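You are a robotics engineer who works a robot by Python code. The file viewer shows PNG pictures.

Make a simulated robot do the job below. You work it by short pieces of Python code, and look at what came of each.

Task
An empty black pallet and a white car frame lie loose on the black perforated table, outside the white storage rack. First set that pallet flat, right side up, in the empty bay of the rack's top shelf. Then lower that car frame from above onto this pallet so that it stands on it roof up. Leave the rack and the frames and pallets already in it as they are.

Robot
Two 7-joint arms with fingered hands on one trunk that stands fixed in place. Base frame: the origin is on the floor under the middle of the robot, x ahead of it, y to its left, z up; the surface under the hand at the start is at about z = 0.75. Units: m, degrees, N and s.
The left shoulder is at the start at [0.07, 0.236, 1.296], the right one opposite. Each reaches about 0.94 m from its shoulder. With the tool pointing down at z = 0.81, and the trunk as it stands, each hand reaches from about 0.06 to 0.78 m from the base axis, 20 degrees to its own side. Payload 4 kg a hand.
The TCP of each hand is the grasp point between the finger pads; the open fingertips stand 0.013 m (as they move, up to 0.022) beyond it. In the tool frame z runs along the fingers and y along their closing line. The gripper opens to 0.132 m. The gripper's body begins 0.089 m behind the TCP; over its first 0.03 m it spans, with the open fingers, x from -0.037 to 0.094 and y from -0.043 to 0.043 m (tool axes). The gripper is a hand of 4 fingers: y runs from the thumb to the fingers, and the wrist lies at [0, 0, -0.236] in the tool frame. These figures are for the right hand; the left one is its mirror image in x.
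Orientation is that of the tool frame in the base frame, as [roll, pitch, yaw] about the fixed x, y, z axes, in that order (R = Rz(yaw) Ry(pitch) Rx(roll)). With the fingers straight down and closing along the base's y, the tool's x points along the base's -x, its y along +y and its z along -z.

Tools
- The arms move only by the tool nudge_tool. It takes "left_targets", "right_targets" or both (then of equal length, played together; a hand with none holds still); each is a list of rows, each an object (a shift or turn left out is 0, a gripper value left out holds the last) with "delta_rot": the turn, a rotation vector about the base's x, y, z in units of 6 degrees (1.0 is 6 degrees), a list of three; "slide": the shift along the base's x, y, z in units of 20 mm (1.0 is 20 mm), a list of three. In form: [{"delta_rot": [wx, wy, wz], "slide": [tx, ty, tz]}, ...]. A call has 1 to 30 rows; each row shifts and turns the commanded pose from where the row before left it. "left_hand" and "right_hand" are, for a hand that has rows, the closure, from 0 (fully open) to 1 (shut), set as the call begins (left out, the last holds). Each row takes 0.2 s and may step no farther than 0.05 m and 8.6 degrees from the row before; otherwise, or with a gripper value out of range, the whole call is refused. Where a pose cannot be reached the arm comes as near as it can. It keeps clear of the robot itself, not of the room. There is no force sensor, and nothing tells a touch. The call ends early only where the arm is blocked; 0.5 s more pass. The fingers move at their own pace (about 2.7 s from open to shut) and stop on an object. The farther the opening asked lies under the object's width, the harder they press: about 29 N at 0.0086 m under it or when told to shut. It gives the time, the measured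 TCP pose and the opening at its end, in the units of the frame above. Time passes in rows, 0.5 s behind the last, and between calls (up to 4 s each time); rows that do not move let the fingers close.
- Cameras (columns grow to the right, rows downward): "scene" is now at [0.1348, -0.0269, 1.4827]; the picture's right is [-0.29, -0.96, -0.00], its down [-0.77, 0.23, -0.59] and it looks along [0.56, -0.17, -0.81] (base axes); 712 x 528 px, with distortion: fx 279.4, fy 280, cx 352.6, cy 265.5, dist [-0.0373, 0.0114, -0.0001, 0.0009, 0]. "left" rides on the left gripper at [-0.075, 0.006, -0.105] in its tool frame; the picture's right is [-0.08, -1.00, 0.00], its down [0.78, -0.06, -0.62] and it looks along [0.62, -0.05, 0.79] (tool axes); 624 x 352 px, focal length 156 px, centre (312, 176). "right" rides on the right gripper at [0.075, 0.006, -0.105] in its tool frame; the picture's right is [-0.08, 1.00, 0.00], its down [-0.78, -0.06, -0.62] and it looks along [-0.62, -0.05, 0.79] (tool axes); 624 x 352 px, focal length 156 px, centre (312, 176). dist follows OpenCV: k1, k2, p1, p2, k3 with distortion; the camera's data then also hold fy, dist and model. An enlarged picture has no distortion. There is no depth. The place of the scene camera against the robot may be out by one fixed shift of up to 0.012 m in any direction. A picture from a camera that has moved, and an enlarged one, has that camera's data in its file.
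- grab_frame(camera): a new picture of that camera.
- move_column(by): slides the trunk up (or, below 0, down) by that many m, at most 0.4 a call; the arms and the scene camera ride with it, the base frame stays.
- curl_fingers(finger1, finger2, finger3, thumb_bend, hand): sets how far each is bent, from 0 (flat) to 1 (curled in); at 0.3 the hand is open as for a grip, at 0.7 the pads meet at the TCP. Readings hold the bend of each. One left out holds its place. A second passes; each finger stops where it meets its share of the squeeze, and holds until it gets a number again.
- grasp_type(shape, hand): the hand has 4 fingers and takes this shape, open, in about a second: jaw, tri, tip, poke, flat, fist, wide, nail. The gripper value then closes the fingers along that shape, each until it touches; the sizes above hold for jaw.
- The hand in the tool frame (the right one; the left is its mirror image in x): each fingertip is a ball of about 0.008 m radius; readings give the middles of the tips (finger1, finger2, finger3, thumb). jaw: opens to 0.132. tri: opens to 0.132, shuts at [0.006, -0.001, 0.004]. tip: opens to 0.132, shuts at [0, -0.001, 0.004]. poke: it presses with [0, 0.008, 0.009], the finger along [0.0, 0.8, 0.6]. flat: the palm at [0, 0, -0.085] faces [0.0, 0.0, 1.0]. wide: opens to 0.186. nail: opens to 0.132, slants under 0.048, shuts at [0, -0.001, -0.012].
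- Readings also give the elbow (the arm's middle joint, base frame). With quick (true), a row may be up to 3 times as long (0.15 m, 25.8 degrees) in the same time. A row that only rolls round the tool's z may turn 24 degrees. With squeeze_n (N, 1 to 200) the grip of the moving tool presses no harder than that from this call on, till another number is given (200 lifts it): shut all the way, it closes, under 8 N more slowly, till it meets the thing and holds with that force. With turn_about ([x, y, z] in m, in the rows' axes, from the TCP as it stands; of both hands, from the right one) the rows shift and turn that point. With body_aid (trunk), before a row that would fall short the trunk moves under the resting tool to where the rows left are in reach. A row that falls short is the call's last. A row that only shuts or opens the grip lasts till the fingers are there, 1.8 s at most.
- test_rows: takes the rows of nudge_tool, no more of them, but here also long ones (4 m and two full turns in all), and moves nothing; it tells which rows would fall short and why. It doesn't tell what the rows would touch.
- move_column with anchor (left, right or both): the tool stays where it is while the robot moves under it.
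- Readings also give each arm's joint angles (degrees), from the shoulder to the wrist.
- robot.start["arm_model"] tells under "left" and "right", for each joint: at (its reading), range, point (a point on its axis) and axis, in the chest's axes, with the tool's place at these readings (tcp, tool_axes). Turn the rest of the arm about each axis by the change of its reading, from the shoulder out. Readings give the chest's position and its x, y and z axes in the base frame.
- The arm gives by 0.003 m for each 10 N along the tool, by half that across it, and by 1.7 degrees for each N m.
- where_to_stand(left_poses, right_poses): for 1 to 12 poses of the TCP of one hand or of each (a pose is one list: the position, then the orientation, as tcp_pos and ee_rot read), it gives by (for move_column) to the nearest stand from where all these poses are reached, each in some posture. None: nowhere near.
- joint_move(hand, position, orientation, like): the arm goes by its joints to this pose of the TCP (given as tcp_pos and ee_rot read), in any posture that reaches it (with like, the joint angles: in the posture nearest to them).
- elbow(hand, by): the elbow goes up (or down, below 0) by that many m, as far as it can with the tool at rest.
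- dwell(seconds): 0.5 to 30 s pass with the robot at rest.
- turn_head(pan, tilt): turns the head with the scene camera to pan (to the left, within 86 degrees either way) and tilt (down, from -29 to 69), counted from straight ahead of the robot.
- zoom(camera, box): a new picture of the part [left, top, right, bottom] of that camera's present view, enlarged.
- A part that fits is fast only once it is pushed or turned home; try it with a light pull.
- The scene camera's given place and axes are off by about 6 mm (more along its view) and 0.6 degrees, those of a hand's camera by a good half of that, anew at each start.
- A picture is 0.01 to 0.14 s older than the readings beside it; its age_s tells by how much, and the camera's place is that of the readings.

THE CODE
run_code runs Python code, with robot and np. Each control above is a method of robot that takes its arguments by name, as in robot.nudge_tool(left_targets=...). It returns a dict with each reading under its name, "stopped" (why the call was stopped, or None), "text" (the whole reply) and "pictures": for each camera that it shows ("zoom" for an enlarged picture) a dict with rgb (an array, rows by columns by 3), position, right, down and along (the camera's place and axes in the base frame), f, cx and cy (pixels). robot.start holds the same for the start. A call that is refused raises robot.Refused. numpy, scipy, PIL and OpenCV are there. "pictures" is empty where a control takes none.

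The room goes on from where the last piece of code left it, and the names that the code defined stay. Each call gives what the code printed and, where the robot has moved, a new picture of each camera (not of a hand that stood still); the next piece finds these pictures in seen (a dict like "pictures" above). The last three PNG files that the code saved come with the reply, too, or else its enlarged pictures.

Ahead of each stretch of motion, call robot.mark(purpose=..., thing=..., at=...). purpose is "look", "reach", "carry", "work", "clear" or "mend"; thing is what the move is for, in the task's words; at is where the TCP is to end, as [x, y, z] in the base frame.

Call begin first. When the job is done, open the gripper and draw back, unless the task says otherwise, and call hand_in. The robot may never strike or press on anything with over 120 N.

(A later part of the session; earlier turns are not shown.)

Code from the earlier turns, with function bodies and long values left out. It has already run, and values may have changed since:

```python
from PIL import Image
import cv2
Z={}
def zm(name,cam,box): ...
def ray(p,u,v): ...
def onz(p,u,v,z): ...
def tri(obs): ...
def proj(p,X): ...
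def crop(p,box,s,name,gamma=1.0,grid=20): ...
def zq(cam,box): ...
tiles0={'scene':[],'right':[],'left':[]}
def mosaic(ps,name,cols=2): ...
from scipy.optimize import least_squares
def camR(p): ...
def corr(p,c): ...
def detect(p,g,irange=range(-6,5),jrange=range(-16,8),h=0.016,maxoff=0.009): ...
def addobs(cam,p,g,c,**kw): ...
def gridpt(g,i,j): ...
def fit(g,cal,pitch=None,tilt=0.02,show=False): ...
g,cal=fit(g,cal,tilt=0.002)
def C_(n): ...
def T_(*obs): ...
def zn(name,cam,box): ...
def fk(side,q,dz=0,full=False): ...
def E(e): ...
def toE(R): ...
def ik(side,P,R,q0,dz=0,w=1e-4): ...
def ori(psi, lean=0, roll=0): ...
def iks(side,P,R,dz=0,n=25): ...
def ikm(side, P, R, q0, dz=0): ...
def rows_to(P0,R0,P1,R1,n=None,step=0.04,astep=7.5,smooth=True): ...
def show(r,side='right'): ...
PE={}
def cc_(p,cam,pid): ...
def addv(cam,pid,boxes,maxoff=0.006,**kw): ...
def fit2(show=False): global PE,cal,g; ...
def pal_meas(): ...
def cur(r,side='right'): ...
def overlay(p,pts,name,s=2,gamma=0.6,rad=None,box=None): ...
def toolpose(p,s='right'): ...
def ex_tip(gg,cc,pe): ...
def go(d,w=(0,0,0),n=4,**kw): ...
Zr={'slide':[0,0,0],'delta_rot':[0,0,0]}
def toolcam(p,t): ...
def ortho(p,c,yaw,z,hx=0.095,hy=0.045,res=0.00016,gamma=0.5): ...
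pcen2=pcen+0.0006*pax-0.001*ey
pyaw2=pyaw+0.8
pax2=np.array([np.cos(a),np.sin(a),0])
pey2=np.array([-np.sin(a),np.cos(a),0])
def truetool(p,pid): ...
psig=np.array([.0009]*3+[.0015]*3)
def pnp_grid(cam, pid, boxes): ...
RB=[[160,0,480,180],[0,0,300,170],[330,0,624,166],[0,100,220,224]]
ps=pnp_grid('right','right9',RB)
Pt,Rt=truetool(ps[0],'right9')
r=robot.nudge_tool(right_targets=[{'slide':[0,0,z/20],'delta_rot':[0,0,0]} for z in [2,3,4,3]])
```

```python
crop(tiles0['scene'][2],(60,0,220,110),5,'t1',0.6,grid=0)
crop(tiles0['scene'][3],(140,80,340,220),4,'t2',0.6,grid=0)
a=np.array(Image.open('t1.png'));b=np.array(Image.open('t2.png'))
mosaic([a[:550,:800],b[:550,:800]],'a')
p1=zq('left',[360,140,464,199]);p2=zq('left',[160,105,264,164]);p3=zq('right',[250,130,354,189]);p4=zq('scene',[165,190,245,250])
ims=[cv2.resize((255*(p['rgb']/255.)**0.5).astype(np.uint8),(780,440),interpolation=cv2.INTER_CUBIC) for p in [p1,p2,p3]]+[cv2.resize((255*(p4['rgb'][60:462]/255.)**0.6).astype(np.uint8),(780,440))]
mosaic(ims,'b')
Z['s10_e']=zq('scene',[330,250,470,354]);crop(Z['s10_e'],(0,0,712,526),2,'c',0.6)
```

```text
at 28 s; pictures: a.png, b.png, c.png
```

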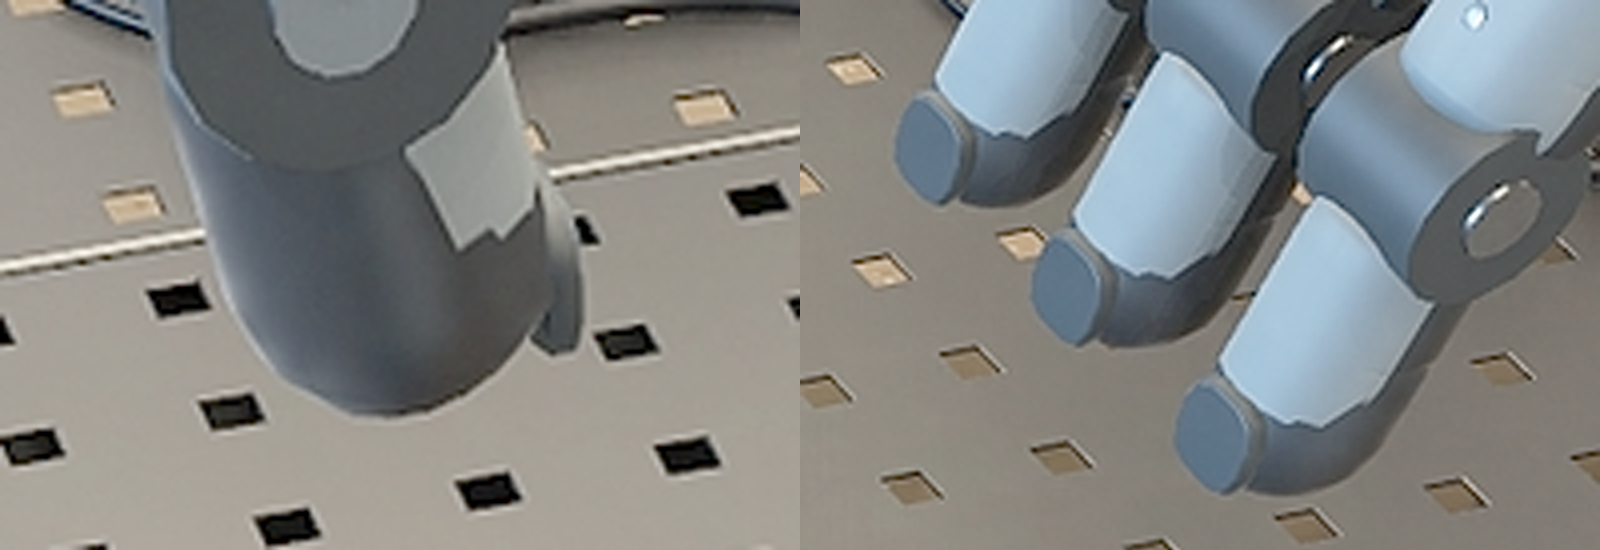

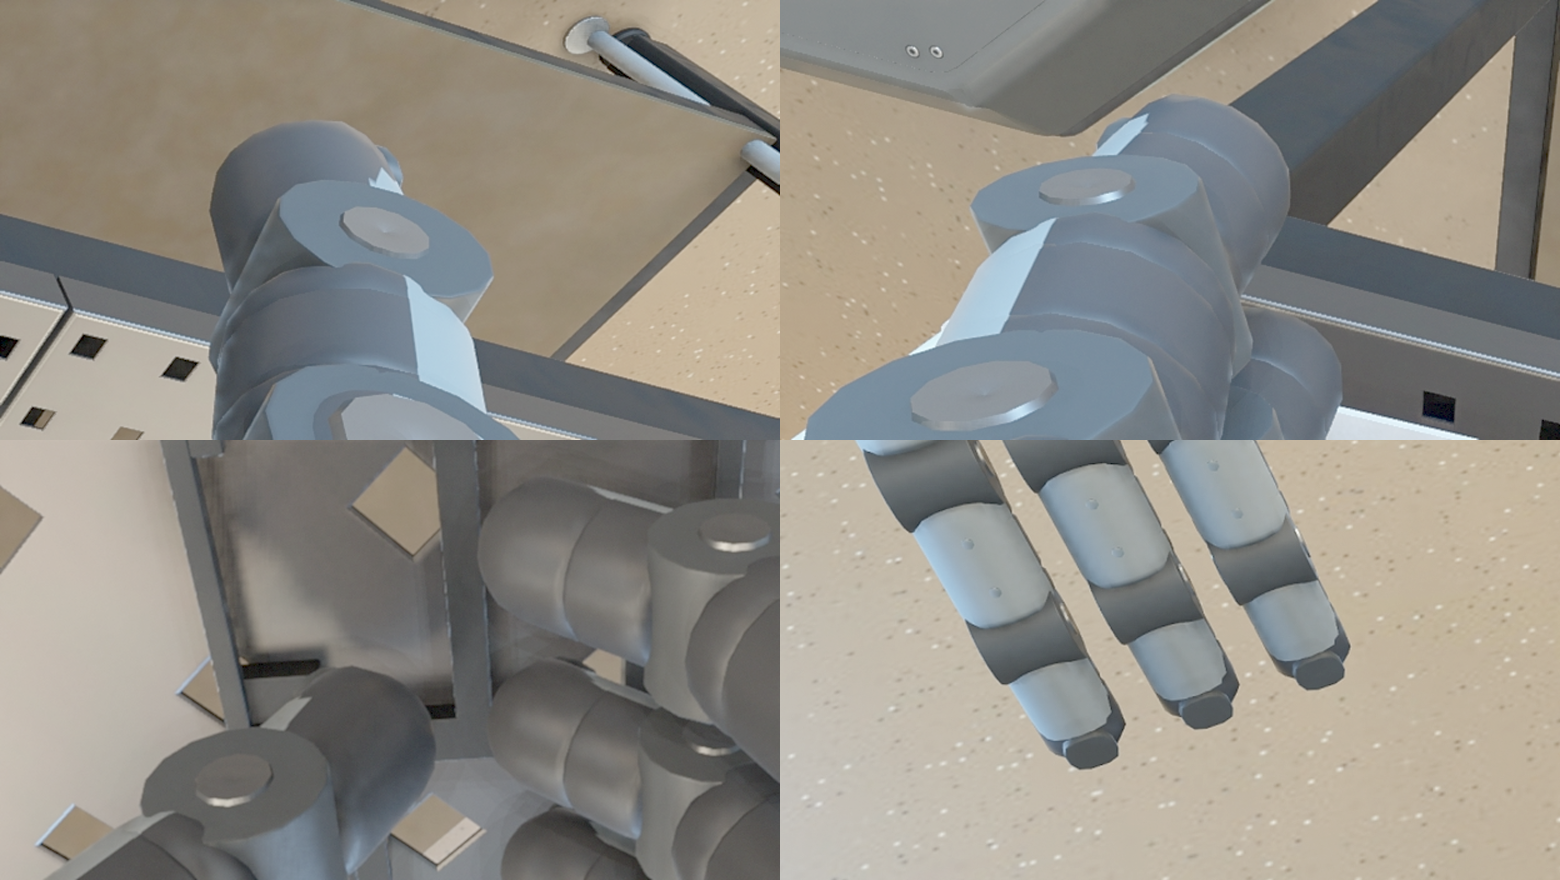

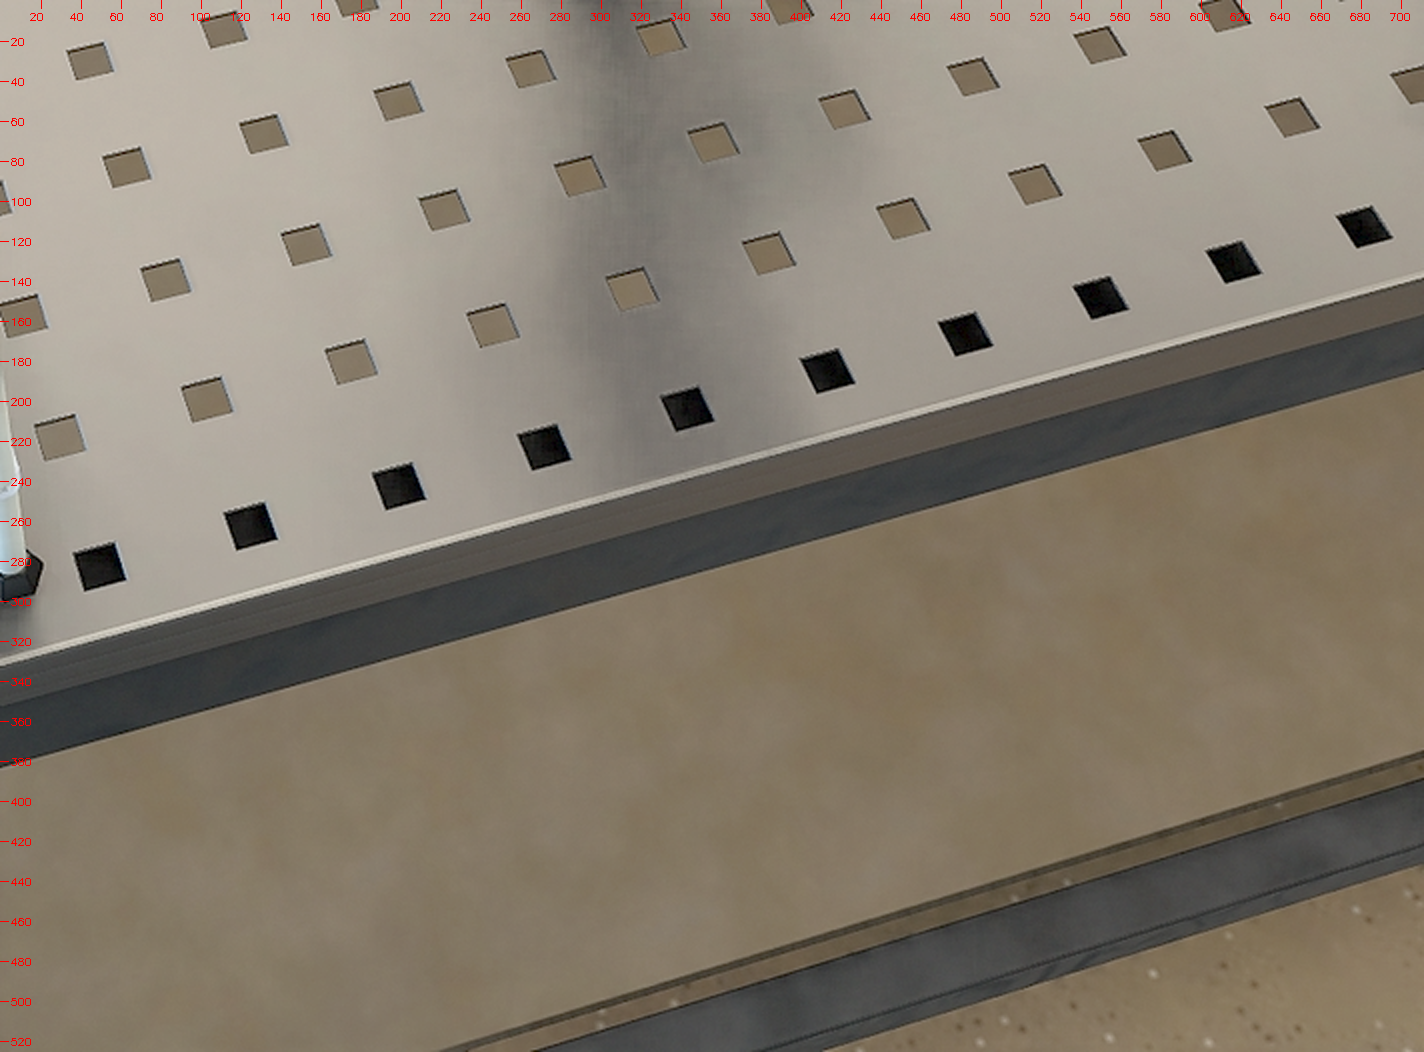

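```python
r=robot.dwell(seconds=0.5);show(r);r10=r
SB=[[325,215,465,320],[420,170,560,275]]
pnp_grid('scene','scene10',SB)
S=cc_(zq('scene',[330,250,470,354]),'scene','scene10')
for uv in [(0,329.5),(0,333),(356,234),(356,237),(711,137),(711,140)]: print(uv,onz(S,*uv,g[2]))
print('hole row',gridpt(g,-6,0))
Z['s10_p']=zq('scene',[345,175,435,242])
Image.fromarray(ortho(cc_(Z['s10_p'],'scene','scene10'),pcen2,pyaw2,g[2]+0.0067)).save('a.png')
Image.fromarray(ortho(S,[0.47,-0.27],90,g[2],hx=0.095,hy=0.045)).save('b.png')
P0,R0=cur(r)
gp=pcen2+0.003*pax2+0.002*pey2;gp[2]=0.7635
rows=rows_to(P0,R0,gp,ori(pyaw2,0,0.8),n=4)
end=np.array([0.478,-0.27,0.7635])
rows+=rows_to(gp,ori(pyaw2,0,0.8),end,ori(14,0,0.8),n=12)
rows+=rows_to(end,ori(14,0,0.8),end+[-0.04,-0.01,-0.004],ori(14,0,0.8),n=3)
print(robot.test_rows(right_targets=rows)['text'])
q=np.array(r['right_joint angles'])
for P,psi in [(gp,pyaw2),(end,14),(end+[-0.04,-0.01,0],14)]:
    q,e,m=ikm('right',P,ori(psi),q,-0.1395);print(np.round(q),e,m)
```

```text
stopped None t 28.8
  tcp_pos [0.6757, -0.3308, 0.775]
  ee_rot [179.0, -0.1, -132.8]
  width 0.0001
  bend [0.72, 0.71, 0.72, 0.7]
  fingertips [[0.0221, 0.0038, 0.0044], [-0.0002, 0.0061, 0.0064], [-0.0229, 0.004, 0.0052], [0.0002, -0.0088, 0.0044]]
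  joint angles [95.3, 24.6, -124.2, 48.0, -68.6, 25.4, -20.6]
  elbow [0.3959, -0.357, 1.1699]
  chest [0.0062, -0.0004, 1.1555] [[1.0, 0.0, -0.0048], [0.0, 1.0, 0.0007], [0.0048, -0.0007, 1.0]]
scene10 106 rms 0.12091743469380788 [-0.3191  0.1133  0.1987] [ 0.0039  0.0278 -0.0017]
(0, 329.5) [ 0.4306 -0.0595  0.7501]
(0, 333) [ 0.4289 -0.0591  0.7501]
(356, 234) [ 0.4299 -0.237   0.7501]
(356, 237) [ 0.4283 -0.2363  0.7501]
(711, 137) [ 0.43   -0.4314  0.7501]
(711, 140) [ 0.4284 -0.4305  0.7501]
hole row [ 0.4843 -0.3125  0.75  ]
every row is in reach
right fingertips at the last pose, as now bent (base frame): [[0.416, -0.281, 0.755], [0.438, -0.274, 0.754], [0.461, -0.27, 0.755], [0.442, -0.288, 0.756]]
[  90.   12. -131.   30.  -67.   35.  -22.] 3.888141538419927e-05 15.68472313721793
[ 104.   47. -124.  110.  -64.    1.   46.] 3.4033284597749374e-06 19.665492814813405
[ 104.   52. -125.  118.  -65.   -3.   48.] 4.571955714264943e-06 18.53833623978474
at 29 s; pictures: scene, right, a.png, b.png
```

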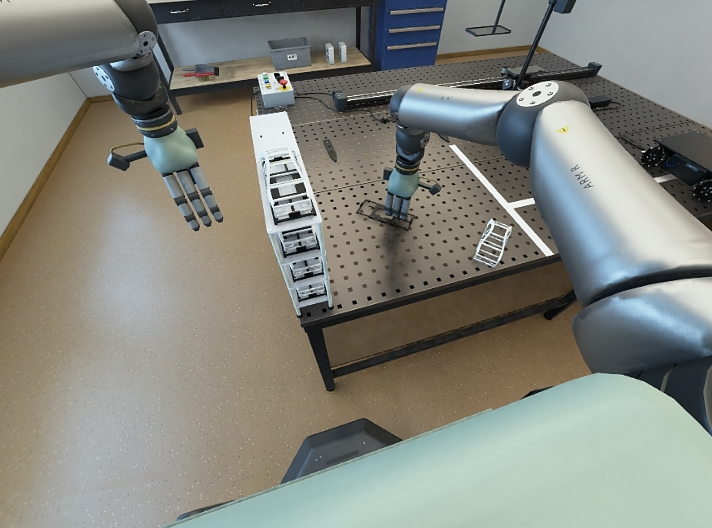

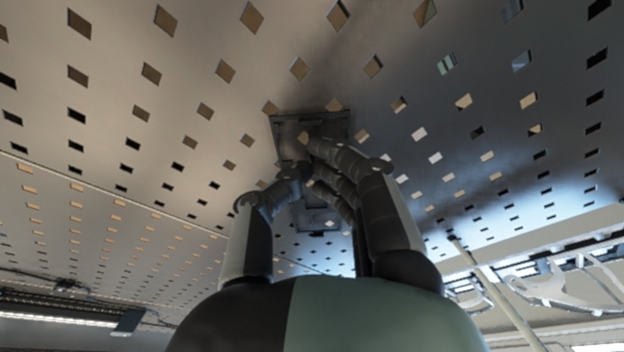

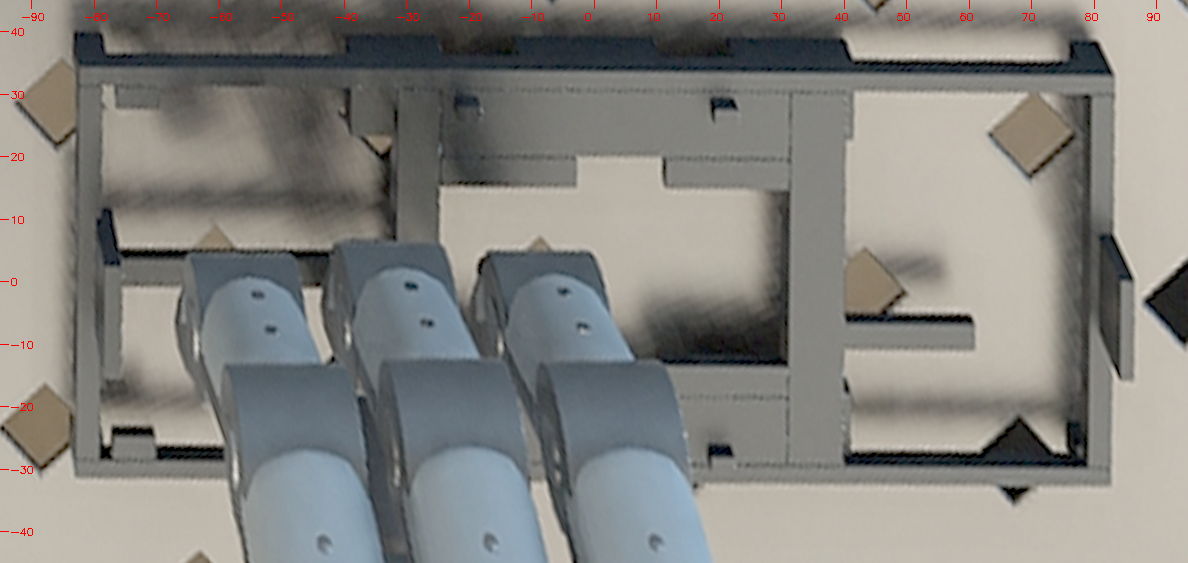

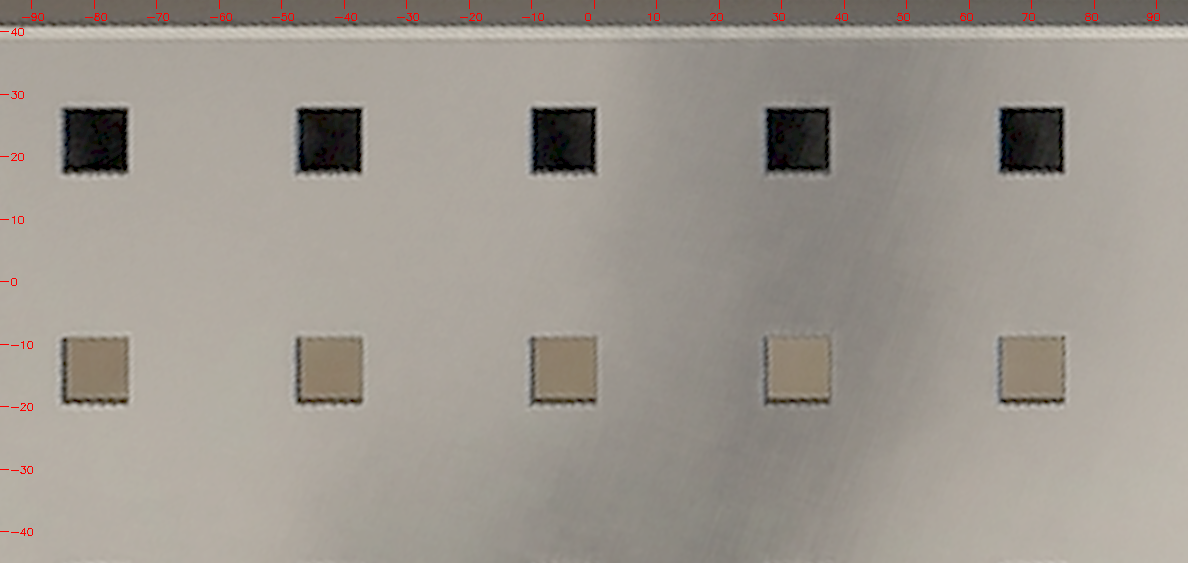

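```python
pcen3=pcen2+0.0009*pey2;pyaw3=pyaw2-0.45
def axes(psi):
    a=np.radians(psi);return np.array([np.cos(a),np.sin(a),0]),np.array([-np.sin(a),np.cos(a),0])
pax3,pey3=axes(pyaw3)
gp=pcen3+0.003*pax3+0.002*pey3
P0=np.array([0.676,-0.3305,0.7752]);R0=E([179.0,-0.1,-132.8])
robot.mark(purpose='mend',thing='empty black pallet',at=[float(gp[0]),float(gp[1]),0.7642])
rows=rows_to(P0,R0,[gp[0],gp[1],0.7752],ori(pyaw3,0,0.8),n=8)
r=robot.nudge_tool(right_targets=rows,right_hand=0.42);show(r)
if r['right_width']>0.073:
    P1,_=cur(r)
    d=np.array([gp[0],gp[1],0.7640])-P1;d[:2]*=0.5;print(d)
    r=go(d,n=3)
    r=robot.nudge_tool(right_targets=[Zr]*5,right_hand=1.0,squeeze_n=3);show(r)
Z['r11_f']=zq('right',[205,75,435,205]);crop(Z['r11_f'],(0,0,624,352),2,'b',0.45)
```

```text
stopped None t 31.6
  tcp_pos [0.7058, -0.298, 0.7752]
  ee_rot [179.1, 0.0, -132.8]
  width 0.076
  bend [0.47, 0.47, 0.47, 0.47]
  fingertips [[0.0229, 0.0459, 0.0048], [0.0002, 0.0457, 0.0041], [-0.023, 0.0457, 0.0059], [0.0002, -0.0467, 0.0038]]
  joint angles [92.3, 13.7, -129.6, 32.5, -68.6, 34.1, -22.6]
  elbow [0.4108, -0.2931, 1.1492]
  chest [0.0062, -0.0021, 1.1541] [[1.0, 0.0, -0.0049], [0.0, 1.0, 0.0005], [0.0049, -0.0005, 1.0]]
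[-0.0007 -0.0003 -0.0112]
stopped None t 32.4
  tcp_pos [0.7045, -0.2977, 0.7646]
  ee_rot [179.1, 0.0, -132.8]
  width 0.076
  bend [0.47, 0.47, 0.47, 0.47]
  fingertips [[0.0229, 0.0459, 0.0048], [0.0002, 0.0457, 0.0041], [-0.023, 0.0457, 0.0059], [0.0001, -0.0475, 0.0043]]
  joint angles [91.1, 13.3, -129.8, 31.6, -67.6, 34.1, -22.5]
  elbow [0.4146, -0.2915, 1.1407]
  chest [0.0061, -0.0018, 1.1541] [[1.0, 0.0, -0.0047], [0.0, 1.0, 0.0003], [0.0047, -0.0003, 1.0]]
stopped None t 34.2
  tcp_pos [0.7046, -0.2979, 0.765]
  ee_rot [179.1, 0.0, -132.8]
  width 0.0616
  bend [0.53, 0.53, 0.52, 0.5]
  fingertips [[0.0227, 0.0366, 0.005], [0.0002, 0.037, 0.0044], [-0.0233, 0.0365, 0.0062], [-0.0002, -0.0427, 0.0043]]
  joint angles [91.1, 13.4, -129.8, 31.7, -67.6, 34.0, -22.5]
  elbow [0.4146, -0.2915, 1.1407]
  chest [0.0061, -0.0019, 1.1541] [[1.0, 0.0, -0.0047], [0.0, 1.0, 0.0004], [0.0047, -0.0004, 1.0]]
at 34 s; pictures: scene, right, b.png
```

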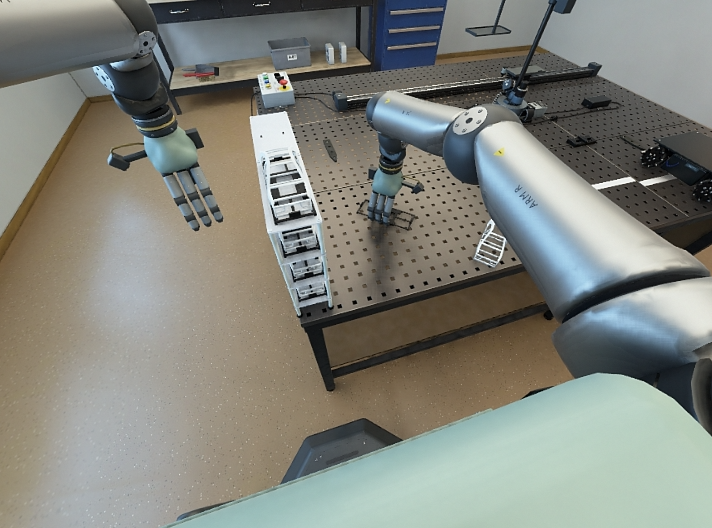

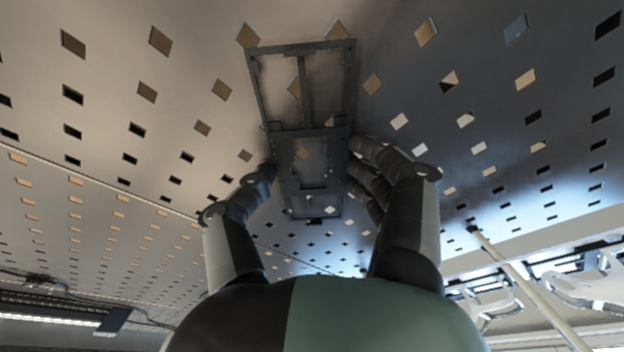

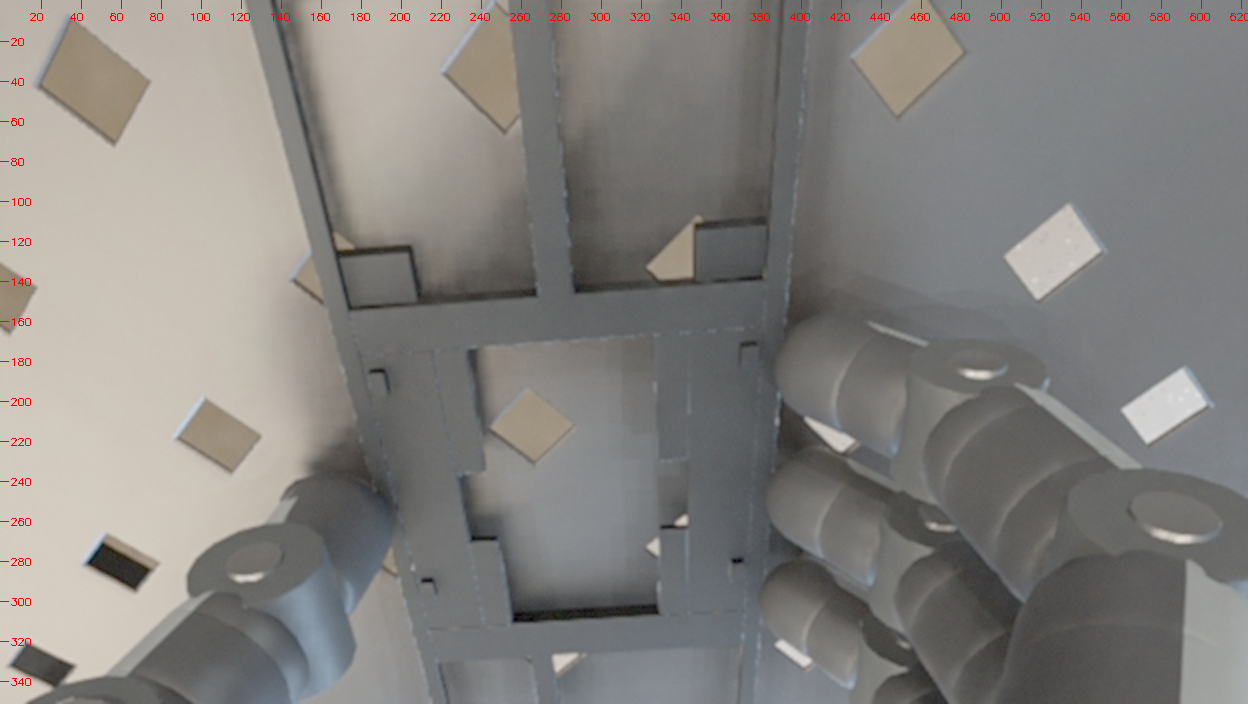

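```python
Ps=np.array([0.7046,-0.2979,0.764]);Pe=np.array([0.4475,-0.270,0.7632]);dpsi=14-47.2
robot.mark(purpose='carry',thing='empty black pallet',at=list(map(float,Pe)))
def seg(f,wt,**kw):
    wt=np.array(wt,float);wt/=wt.sum();d=(Pe-Ps)*f
    rows=[{'slide':list(map(float,d*a/0.02)),'delta_rot':[0,0,float(dpsi*f*a/6)]} for a in wt]
    r=robot.nudge_tool(right_targets=rows,**kw);show(r);return r
r=seg(0.3,[1,2,3,3,3,3,2])
```

```text
stopped None t 36.2
  tcp_pos [0.6254, -0.2902, 0.7653]
  ee_rot [179.0, 0.0, -143.1]
  width 0.061
  bend [0.53, 0.53, 0.52, 0.51]
  fingertips [[0.0227, 0.0366, 0.005], [0.0002, 0.037, 0.0044], [-0.0233, 0.0365, 0.0062], [0.0007, -0.0425, 0.0042]]
  joint angles [94.2, 33.8, -113.5, 70.0, -70.9, 11.2, 0.3]
  elbow [0.3763, -0.4039, 1.1656]
  chest [0.0059, -0.0022, 1.1541] [[1.0, 0.0, -0.0046], [0.0, 1.0, 0.0006], [0.0046, -0.0006, 1.0]]
at 36 s; pictures: scene, right
```

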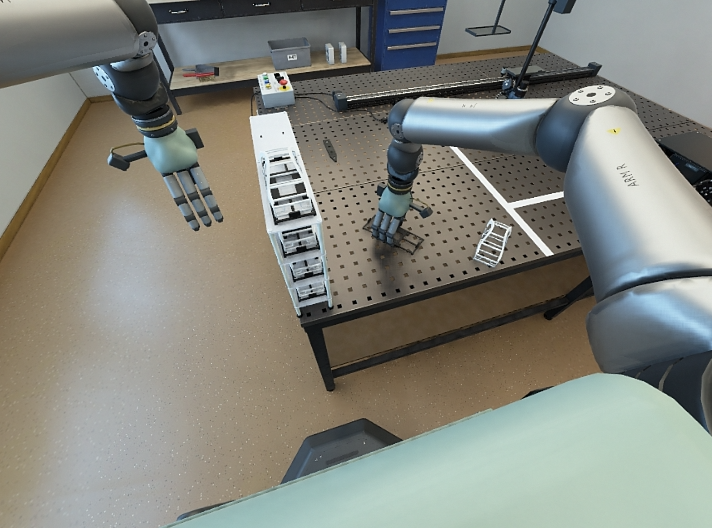

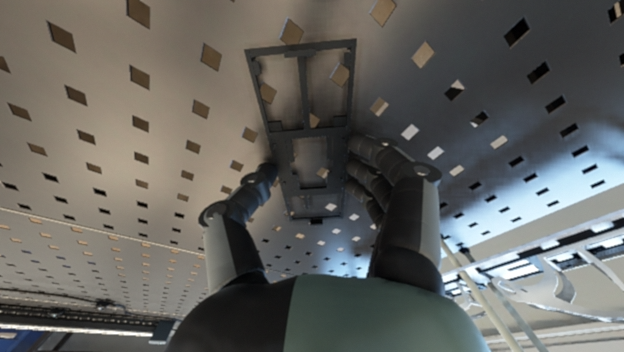

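```python
Pe[2]=0.7620
r=seg(0.56,[2,3,3,3,3,3,3,3,3,3,2,1])
def detect_rng(): return dict(irange=range(-7,5))
_detect=detect
def detect(p,g,irange=range(-7,5),jrange=range(-16,8),h=0.016,maxoff=0.009): return _detect(p,g,irange,jrange,h,maxoff)
pnp_grid('scene','scene12',[[325,215,465,320],[420,170,560,275],[320,150,440,240]])
Z['s12_p']=zq('scene',[365,235,465,310])
Pn,Rn=cur(r);psi=toE(Rn)[2]+180;print(psi)
ax_,ey_=axes(psi);c=Pn-0.003*ax_-0.002*ey_;print(c)
Image.fromarray(ortho(cc_(Z['s12_p'],'scene','scene12'),c,psi,g[2]+0.0067)).save('a.png')
Z['r12_f']=zq('right',[205,75,435,205]);crop(Z['r12_f'],(0,0,624,352),2,'b',0.45)
```

```text
stopped None t 38.9
  tcp_pos [0.4834, -0.2745, 0.7648]
  ee_rot [179.2, 0.5, -161.7]
  width 0.0605
  bend [0.53, 0.53, 0.53, 0.5]
  fingertips [[0.0224, 0.0367, 0.0047], [0.0, 0.0365, 0.0042], [-0.0235, 0.0352, 0.0061], [0.0007, -0.0425, 0.0042]]
  joint angles [91.6, 51.9, -107.3, 108.3, -73.5, -4.0, 37.3]
  elbow [0.3095, -0.4915, 1.1591]
  chest [0.0038, 0.0001, 1.1611] [[1.0, 0.0, -0.0038], [0.0, 1.0, 0.0007], [0.0038, -0.0007, 1.0]]
scene12 110 rms 0.12083947074015042 [-0.073  -0.0577 -0.0473] [-0.0061  0.0067 -0.0042]
18.30000000000001
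[ 0.4812 -0.2773  0.7648]
at 39 s; pictures: scene, right, a.png, b.png
```

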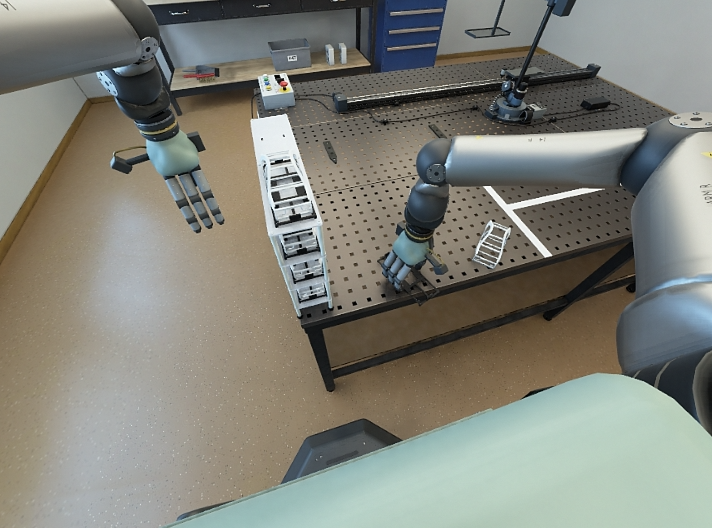

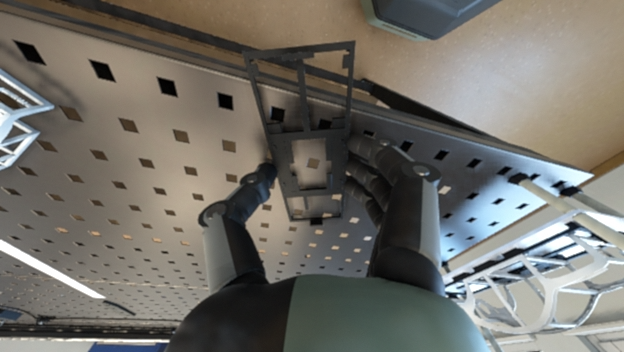

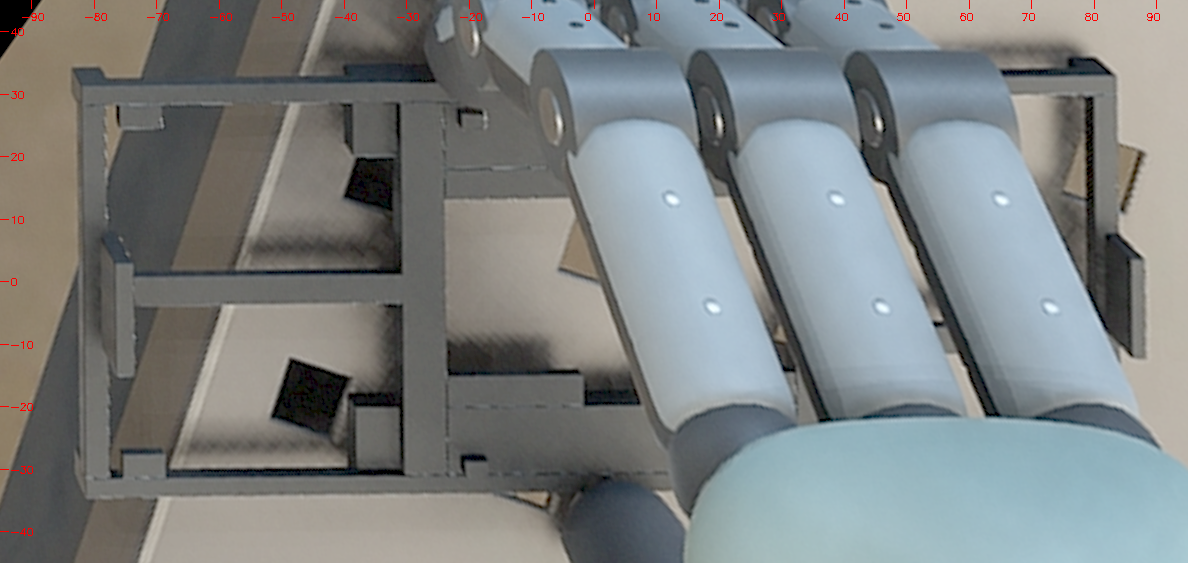

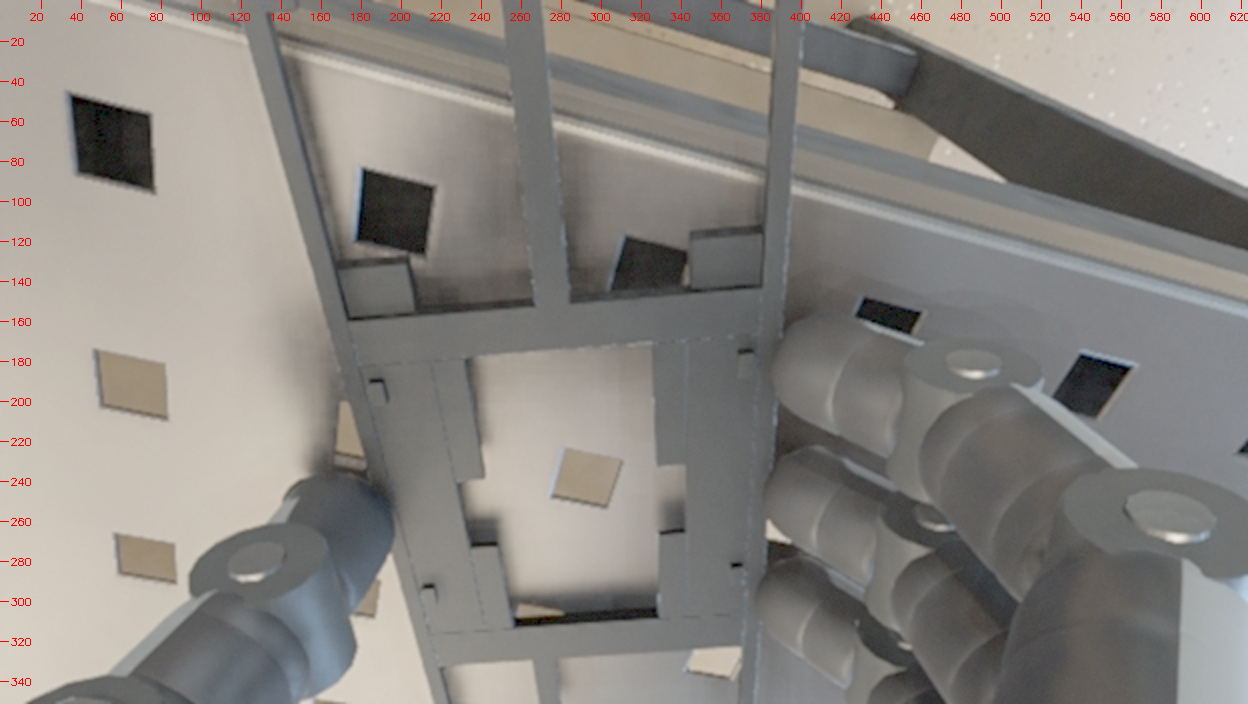

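```python
robot.mark(purpose='carry',thing='empty black pallet',at=[0.4462,-0.270,0.7645])
r=go([-0.0372,0.004,0.0003],(0,0,-4),n=6)
pnp_grid('scene','scene13',[[325,215,465,320],[420,170,560,275],[320,150,440,240]])
Z['s13_p']=zq('scene',[365,245,465,320])
Pn,Rn=cur(r);psi=toE(Rn)[2]+180;print(psi)
ax_,ey_=axes(psi);c=Pn-0.0024*ax_-0.0028*ey_;print(c)
Image.fromarray(ortho(cc_(Z['s13_p'],'scene','scene13'),c,psi,g[2]+0.0067)).save('a.png')
Z['r13_f']=zq('right',[205,75,435,205]);crop(Z['r13_f'],(0,0,624,352),2,'b',0.45)
```

```text
stopped None t 40.4
  tcp_pos [0.4454, -0.2695, 0.7635]
  ee_rot [179.0, 0.2, -165.3]
  width 0.0605
  bend [0.53, 0.53, 0.53, 0.5]
  fingertips [[0.0224, 0.0367, 0.0047], [0.0, 0.0365, 0.0042], [-0.0235, 0.0352, 0.0061], [0.0007, -0.0425, 0.0042]]
  joint angles [90.7, 54.9, -106.6, 116.0, -74.5, -6.2, 45.4]
  elbow [0.2937, -0.5033, 1.1523]
  chest [0.0037, -0.0, 1.1611] [[1.0, 0.0, -0.0038], [0.0, 1.0, 0.0007], [0.0038, -0.0007, 1.0]]
scene13 103 rms 0.10522257288811794 [ 0.0868 -0.0487  0.0058] [-0.0085 -0.0026 -0.0052]
14.699999999999989
[ 0.4438 -0.2728  0.7635]
at 40 s; pictures: scene, right, a.png, b.png
```

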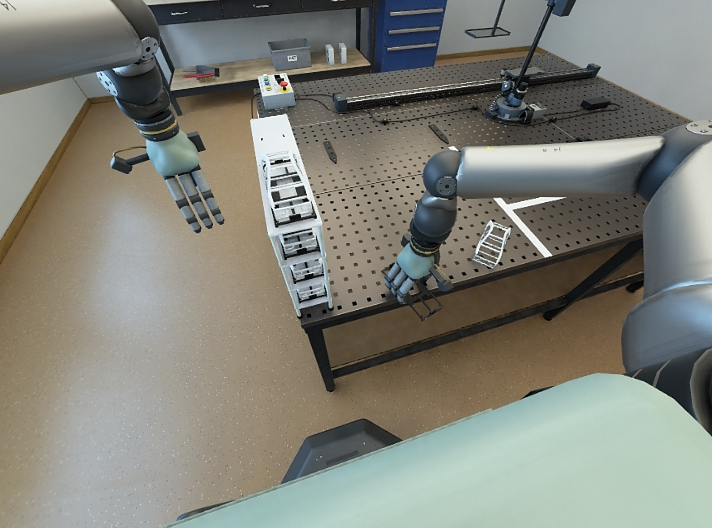

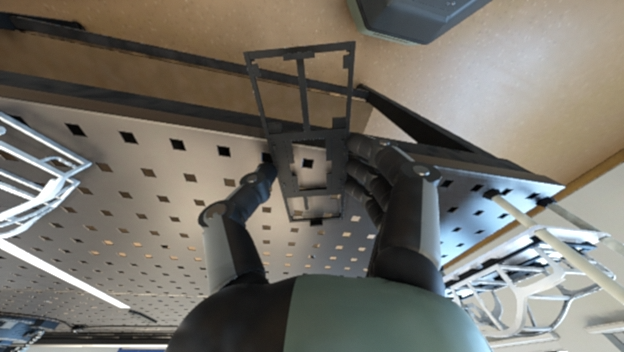

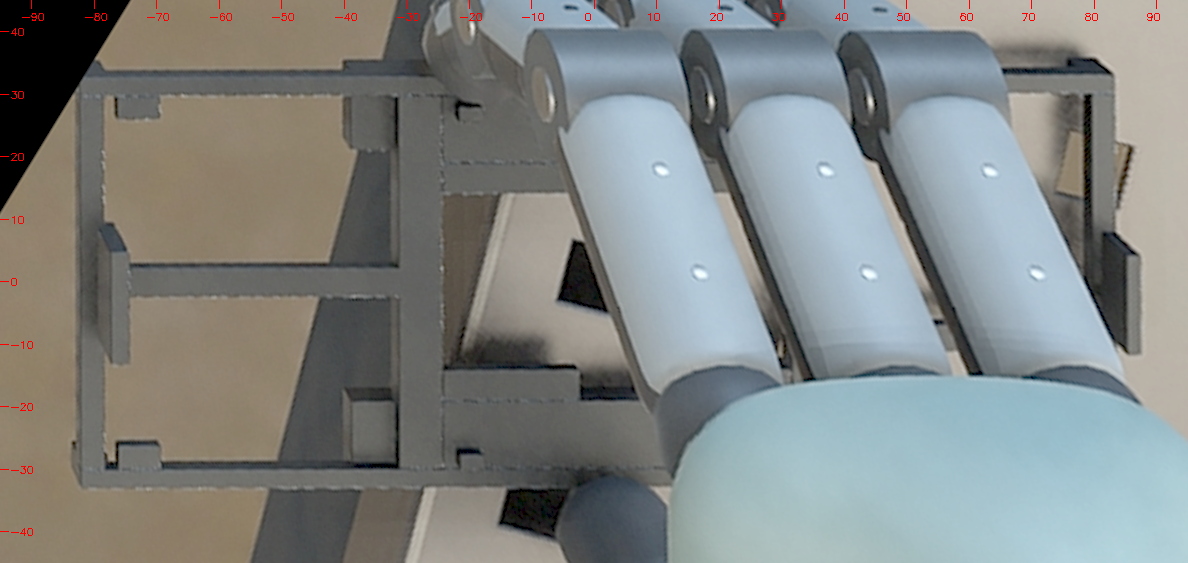

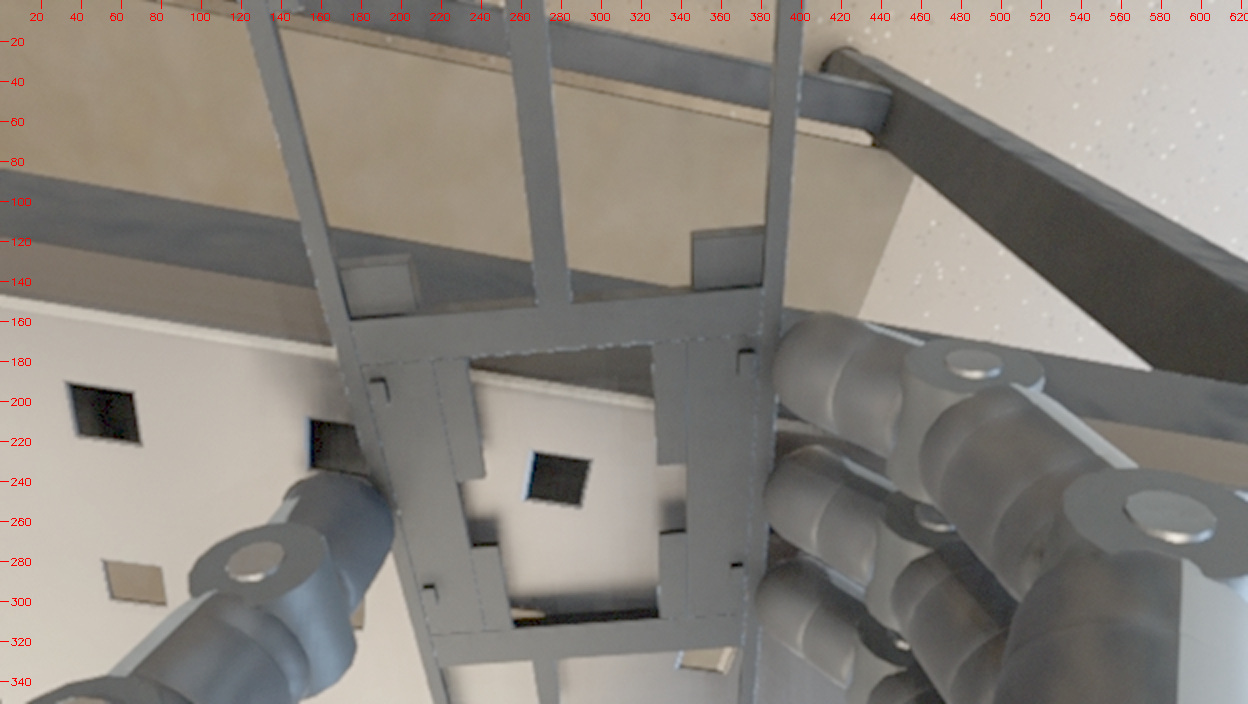

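```python
pcen4=np.array([0.4437,-0.2725,g[2]+0.0067]);pyaw4=14.5;pax4,pey4=axes(pyaw4)
gp=pcen4-0.038*pax4+0.0022*pey4
robot.mark(purpose='reach',thing='empty black pallet',at=[float(gp[0]),float(gp[1]),0.7593])
d=gp-Pn;d[2]=0;print(d)
w=-0.45*pax4+np.array([0,0,-0.2])
def row(d=(0,0,0),w=(0,0,0)): return {'slide':[float(x)/0.02 for x in d],'delta_rot':[float(x)/6 for x in w]}
rows=[row((0,0,0.0005)),row((0,0,0.001)),row((0,0,0.001))]+[row(d*a,w*a) for a in [.15,.3,.3,.2,.05]]
r=robot.nudge_tool(right_targets=rows,right_hand=0.40);show(r)
pnp_grid('scene','scene14',[[325,215,465,320],[420,170,560,275],[320,150,440,240]])
Z['s14_p']=zq('scene',[365,250,475,332])
Image.fromarray(ortho(cc_(Z['s14_p'],'scene','scene14'),pcen4,pyaw4,g[2]+0.0067)).save('a.png')
Z['r14_f']=zq('right',[205,100,435,230]);crop(Z['r14_f'],(0,0,624,352),2,'b',0.45)
Pn,Rn=cur(r);tips=np.array(r['right_fingertips'])@Rn.T+Pn;print(tips,np.array([pax4,pey4,[0,0,1]])@(Pn-pcen4)*1e3)
```

```text
[-0.039  -0.0104  0.    ]
stopped None t 44.0
  tcp_pos [0.4072, -0.2814, 0.7665]
  ee_rot [179.5, 0.1, -165.7]
  width 0.0794
  bend [0.46, 0.46, 0.46, 0.46]
  fingertips [[0.0234, 0.0469, 0.0053], [-0.0003, 0.0465, 0.0057], [-0.0227, 0.047, 0.0046], [-0.0001, -0.0498, 0.0036]]
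  joint angles [93.2, 59.2, -110.7, 123.6, -73.5, -8.4, 48.7]
  elbow [0.2739, -0.5173, 1.1622]
  chest [0.005, -0.0012, 1.1622] [[1.0, 0.0, -0.0039], [0.0, 1.0, 0.0009], [0.0039, -0.0009, 1.0]]
scene14 100 rms 0.12285428476962873 [ 0.161   0.0269 -0.3444] [-0.0034 -0.0014 -0.0035]
[[ 0.3729 -0.2417  0.7616]
 [ 0.396  -0.2362  0.7612]
 [ 0.4176 -0.2302  0.7623]
 [ 0.4196 -0.3296  0.7625]] [-37.5658   0.5224   9.7207]
at 44 s; pictures: scene, right, a.png, b.png
```

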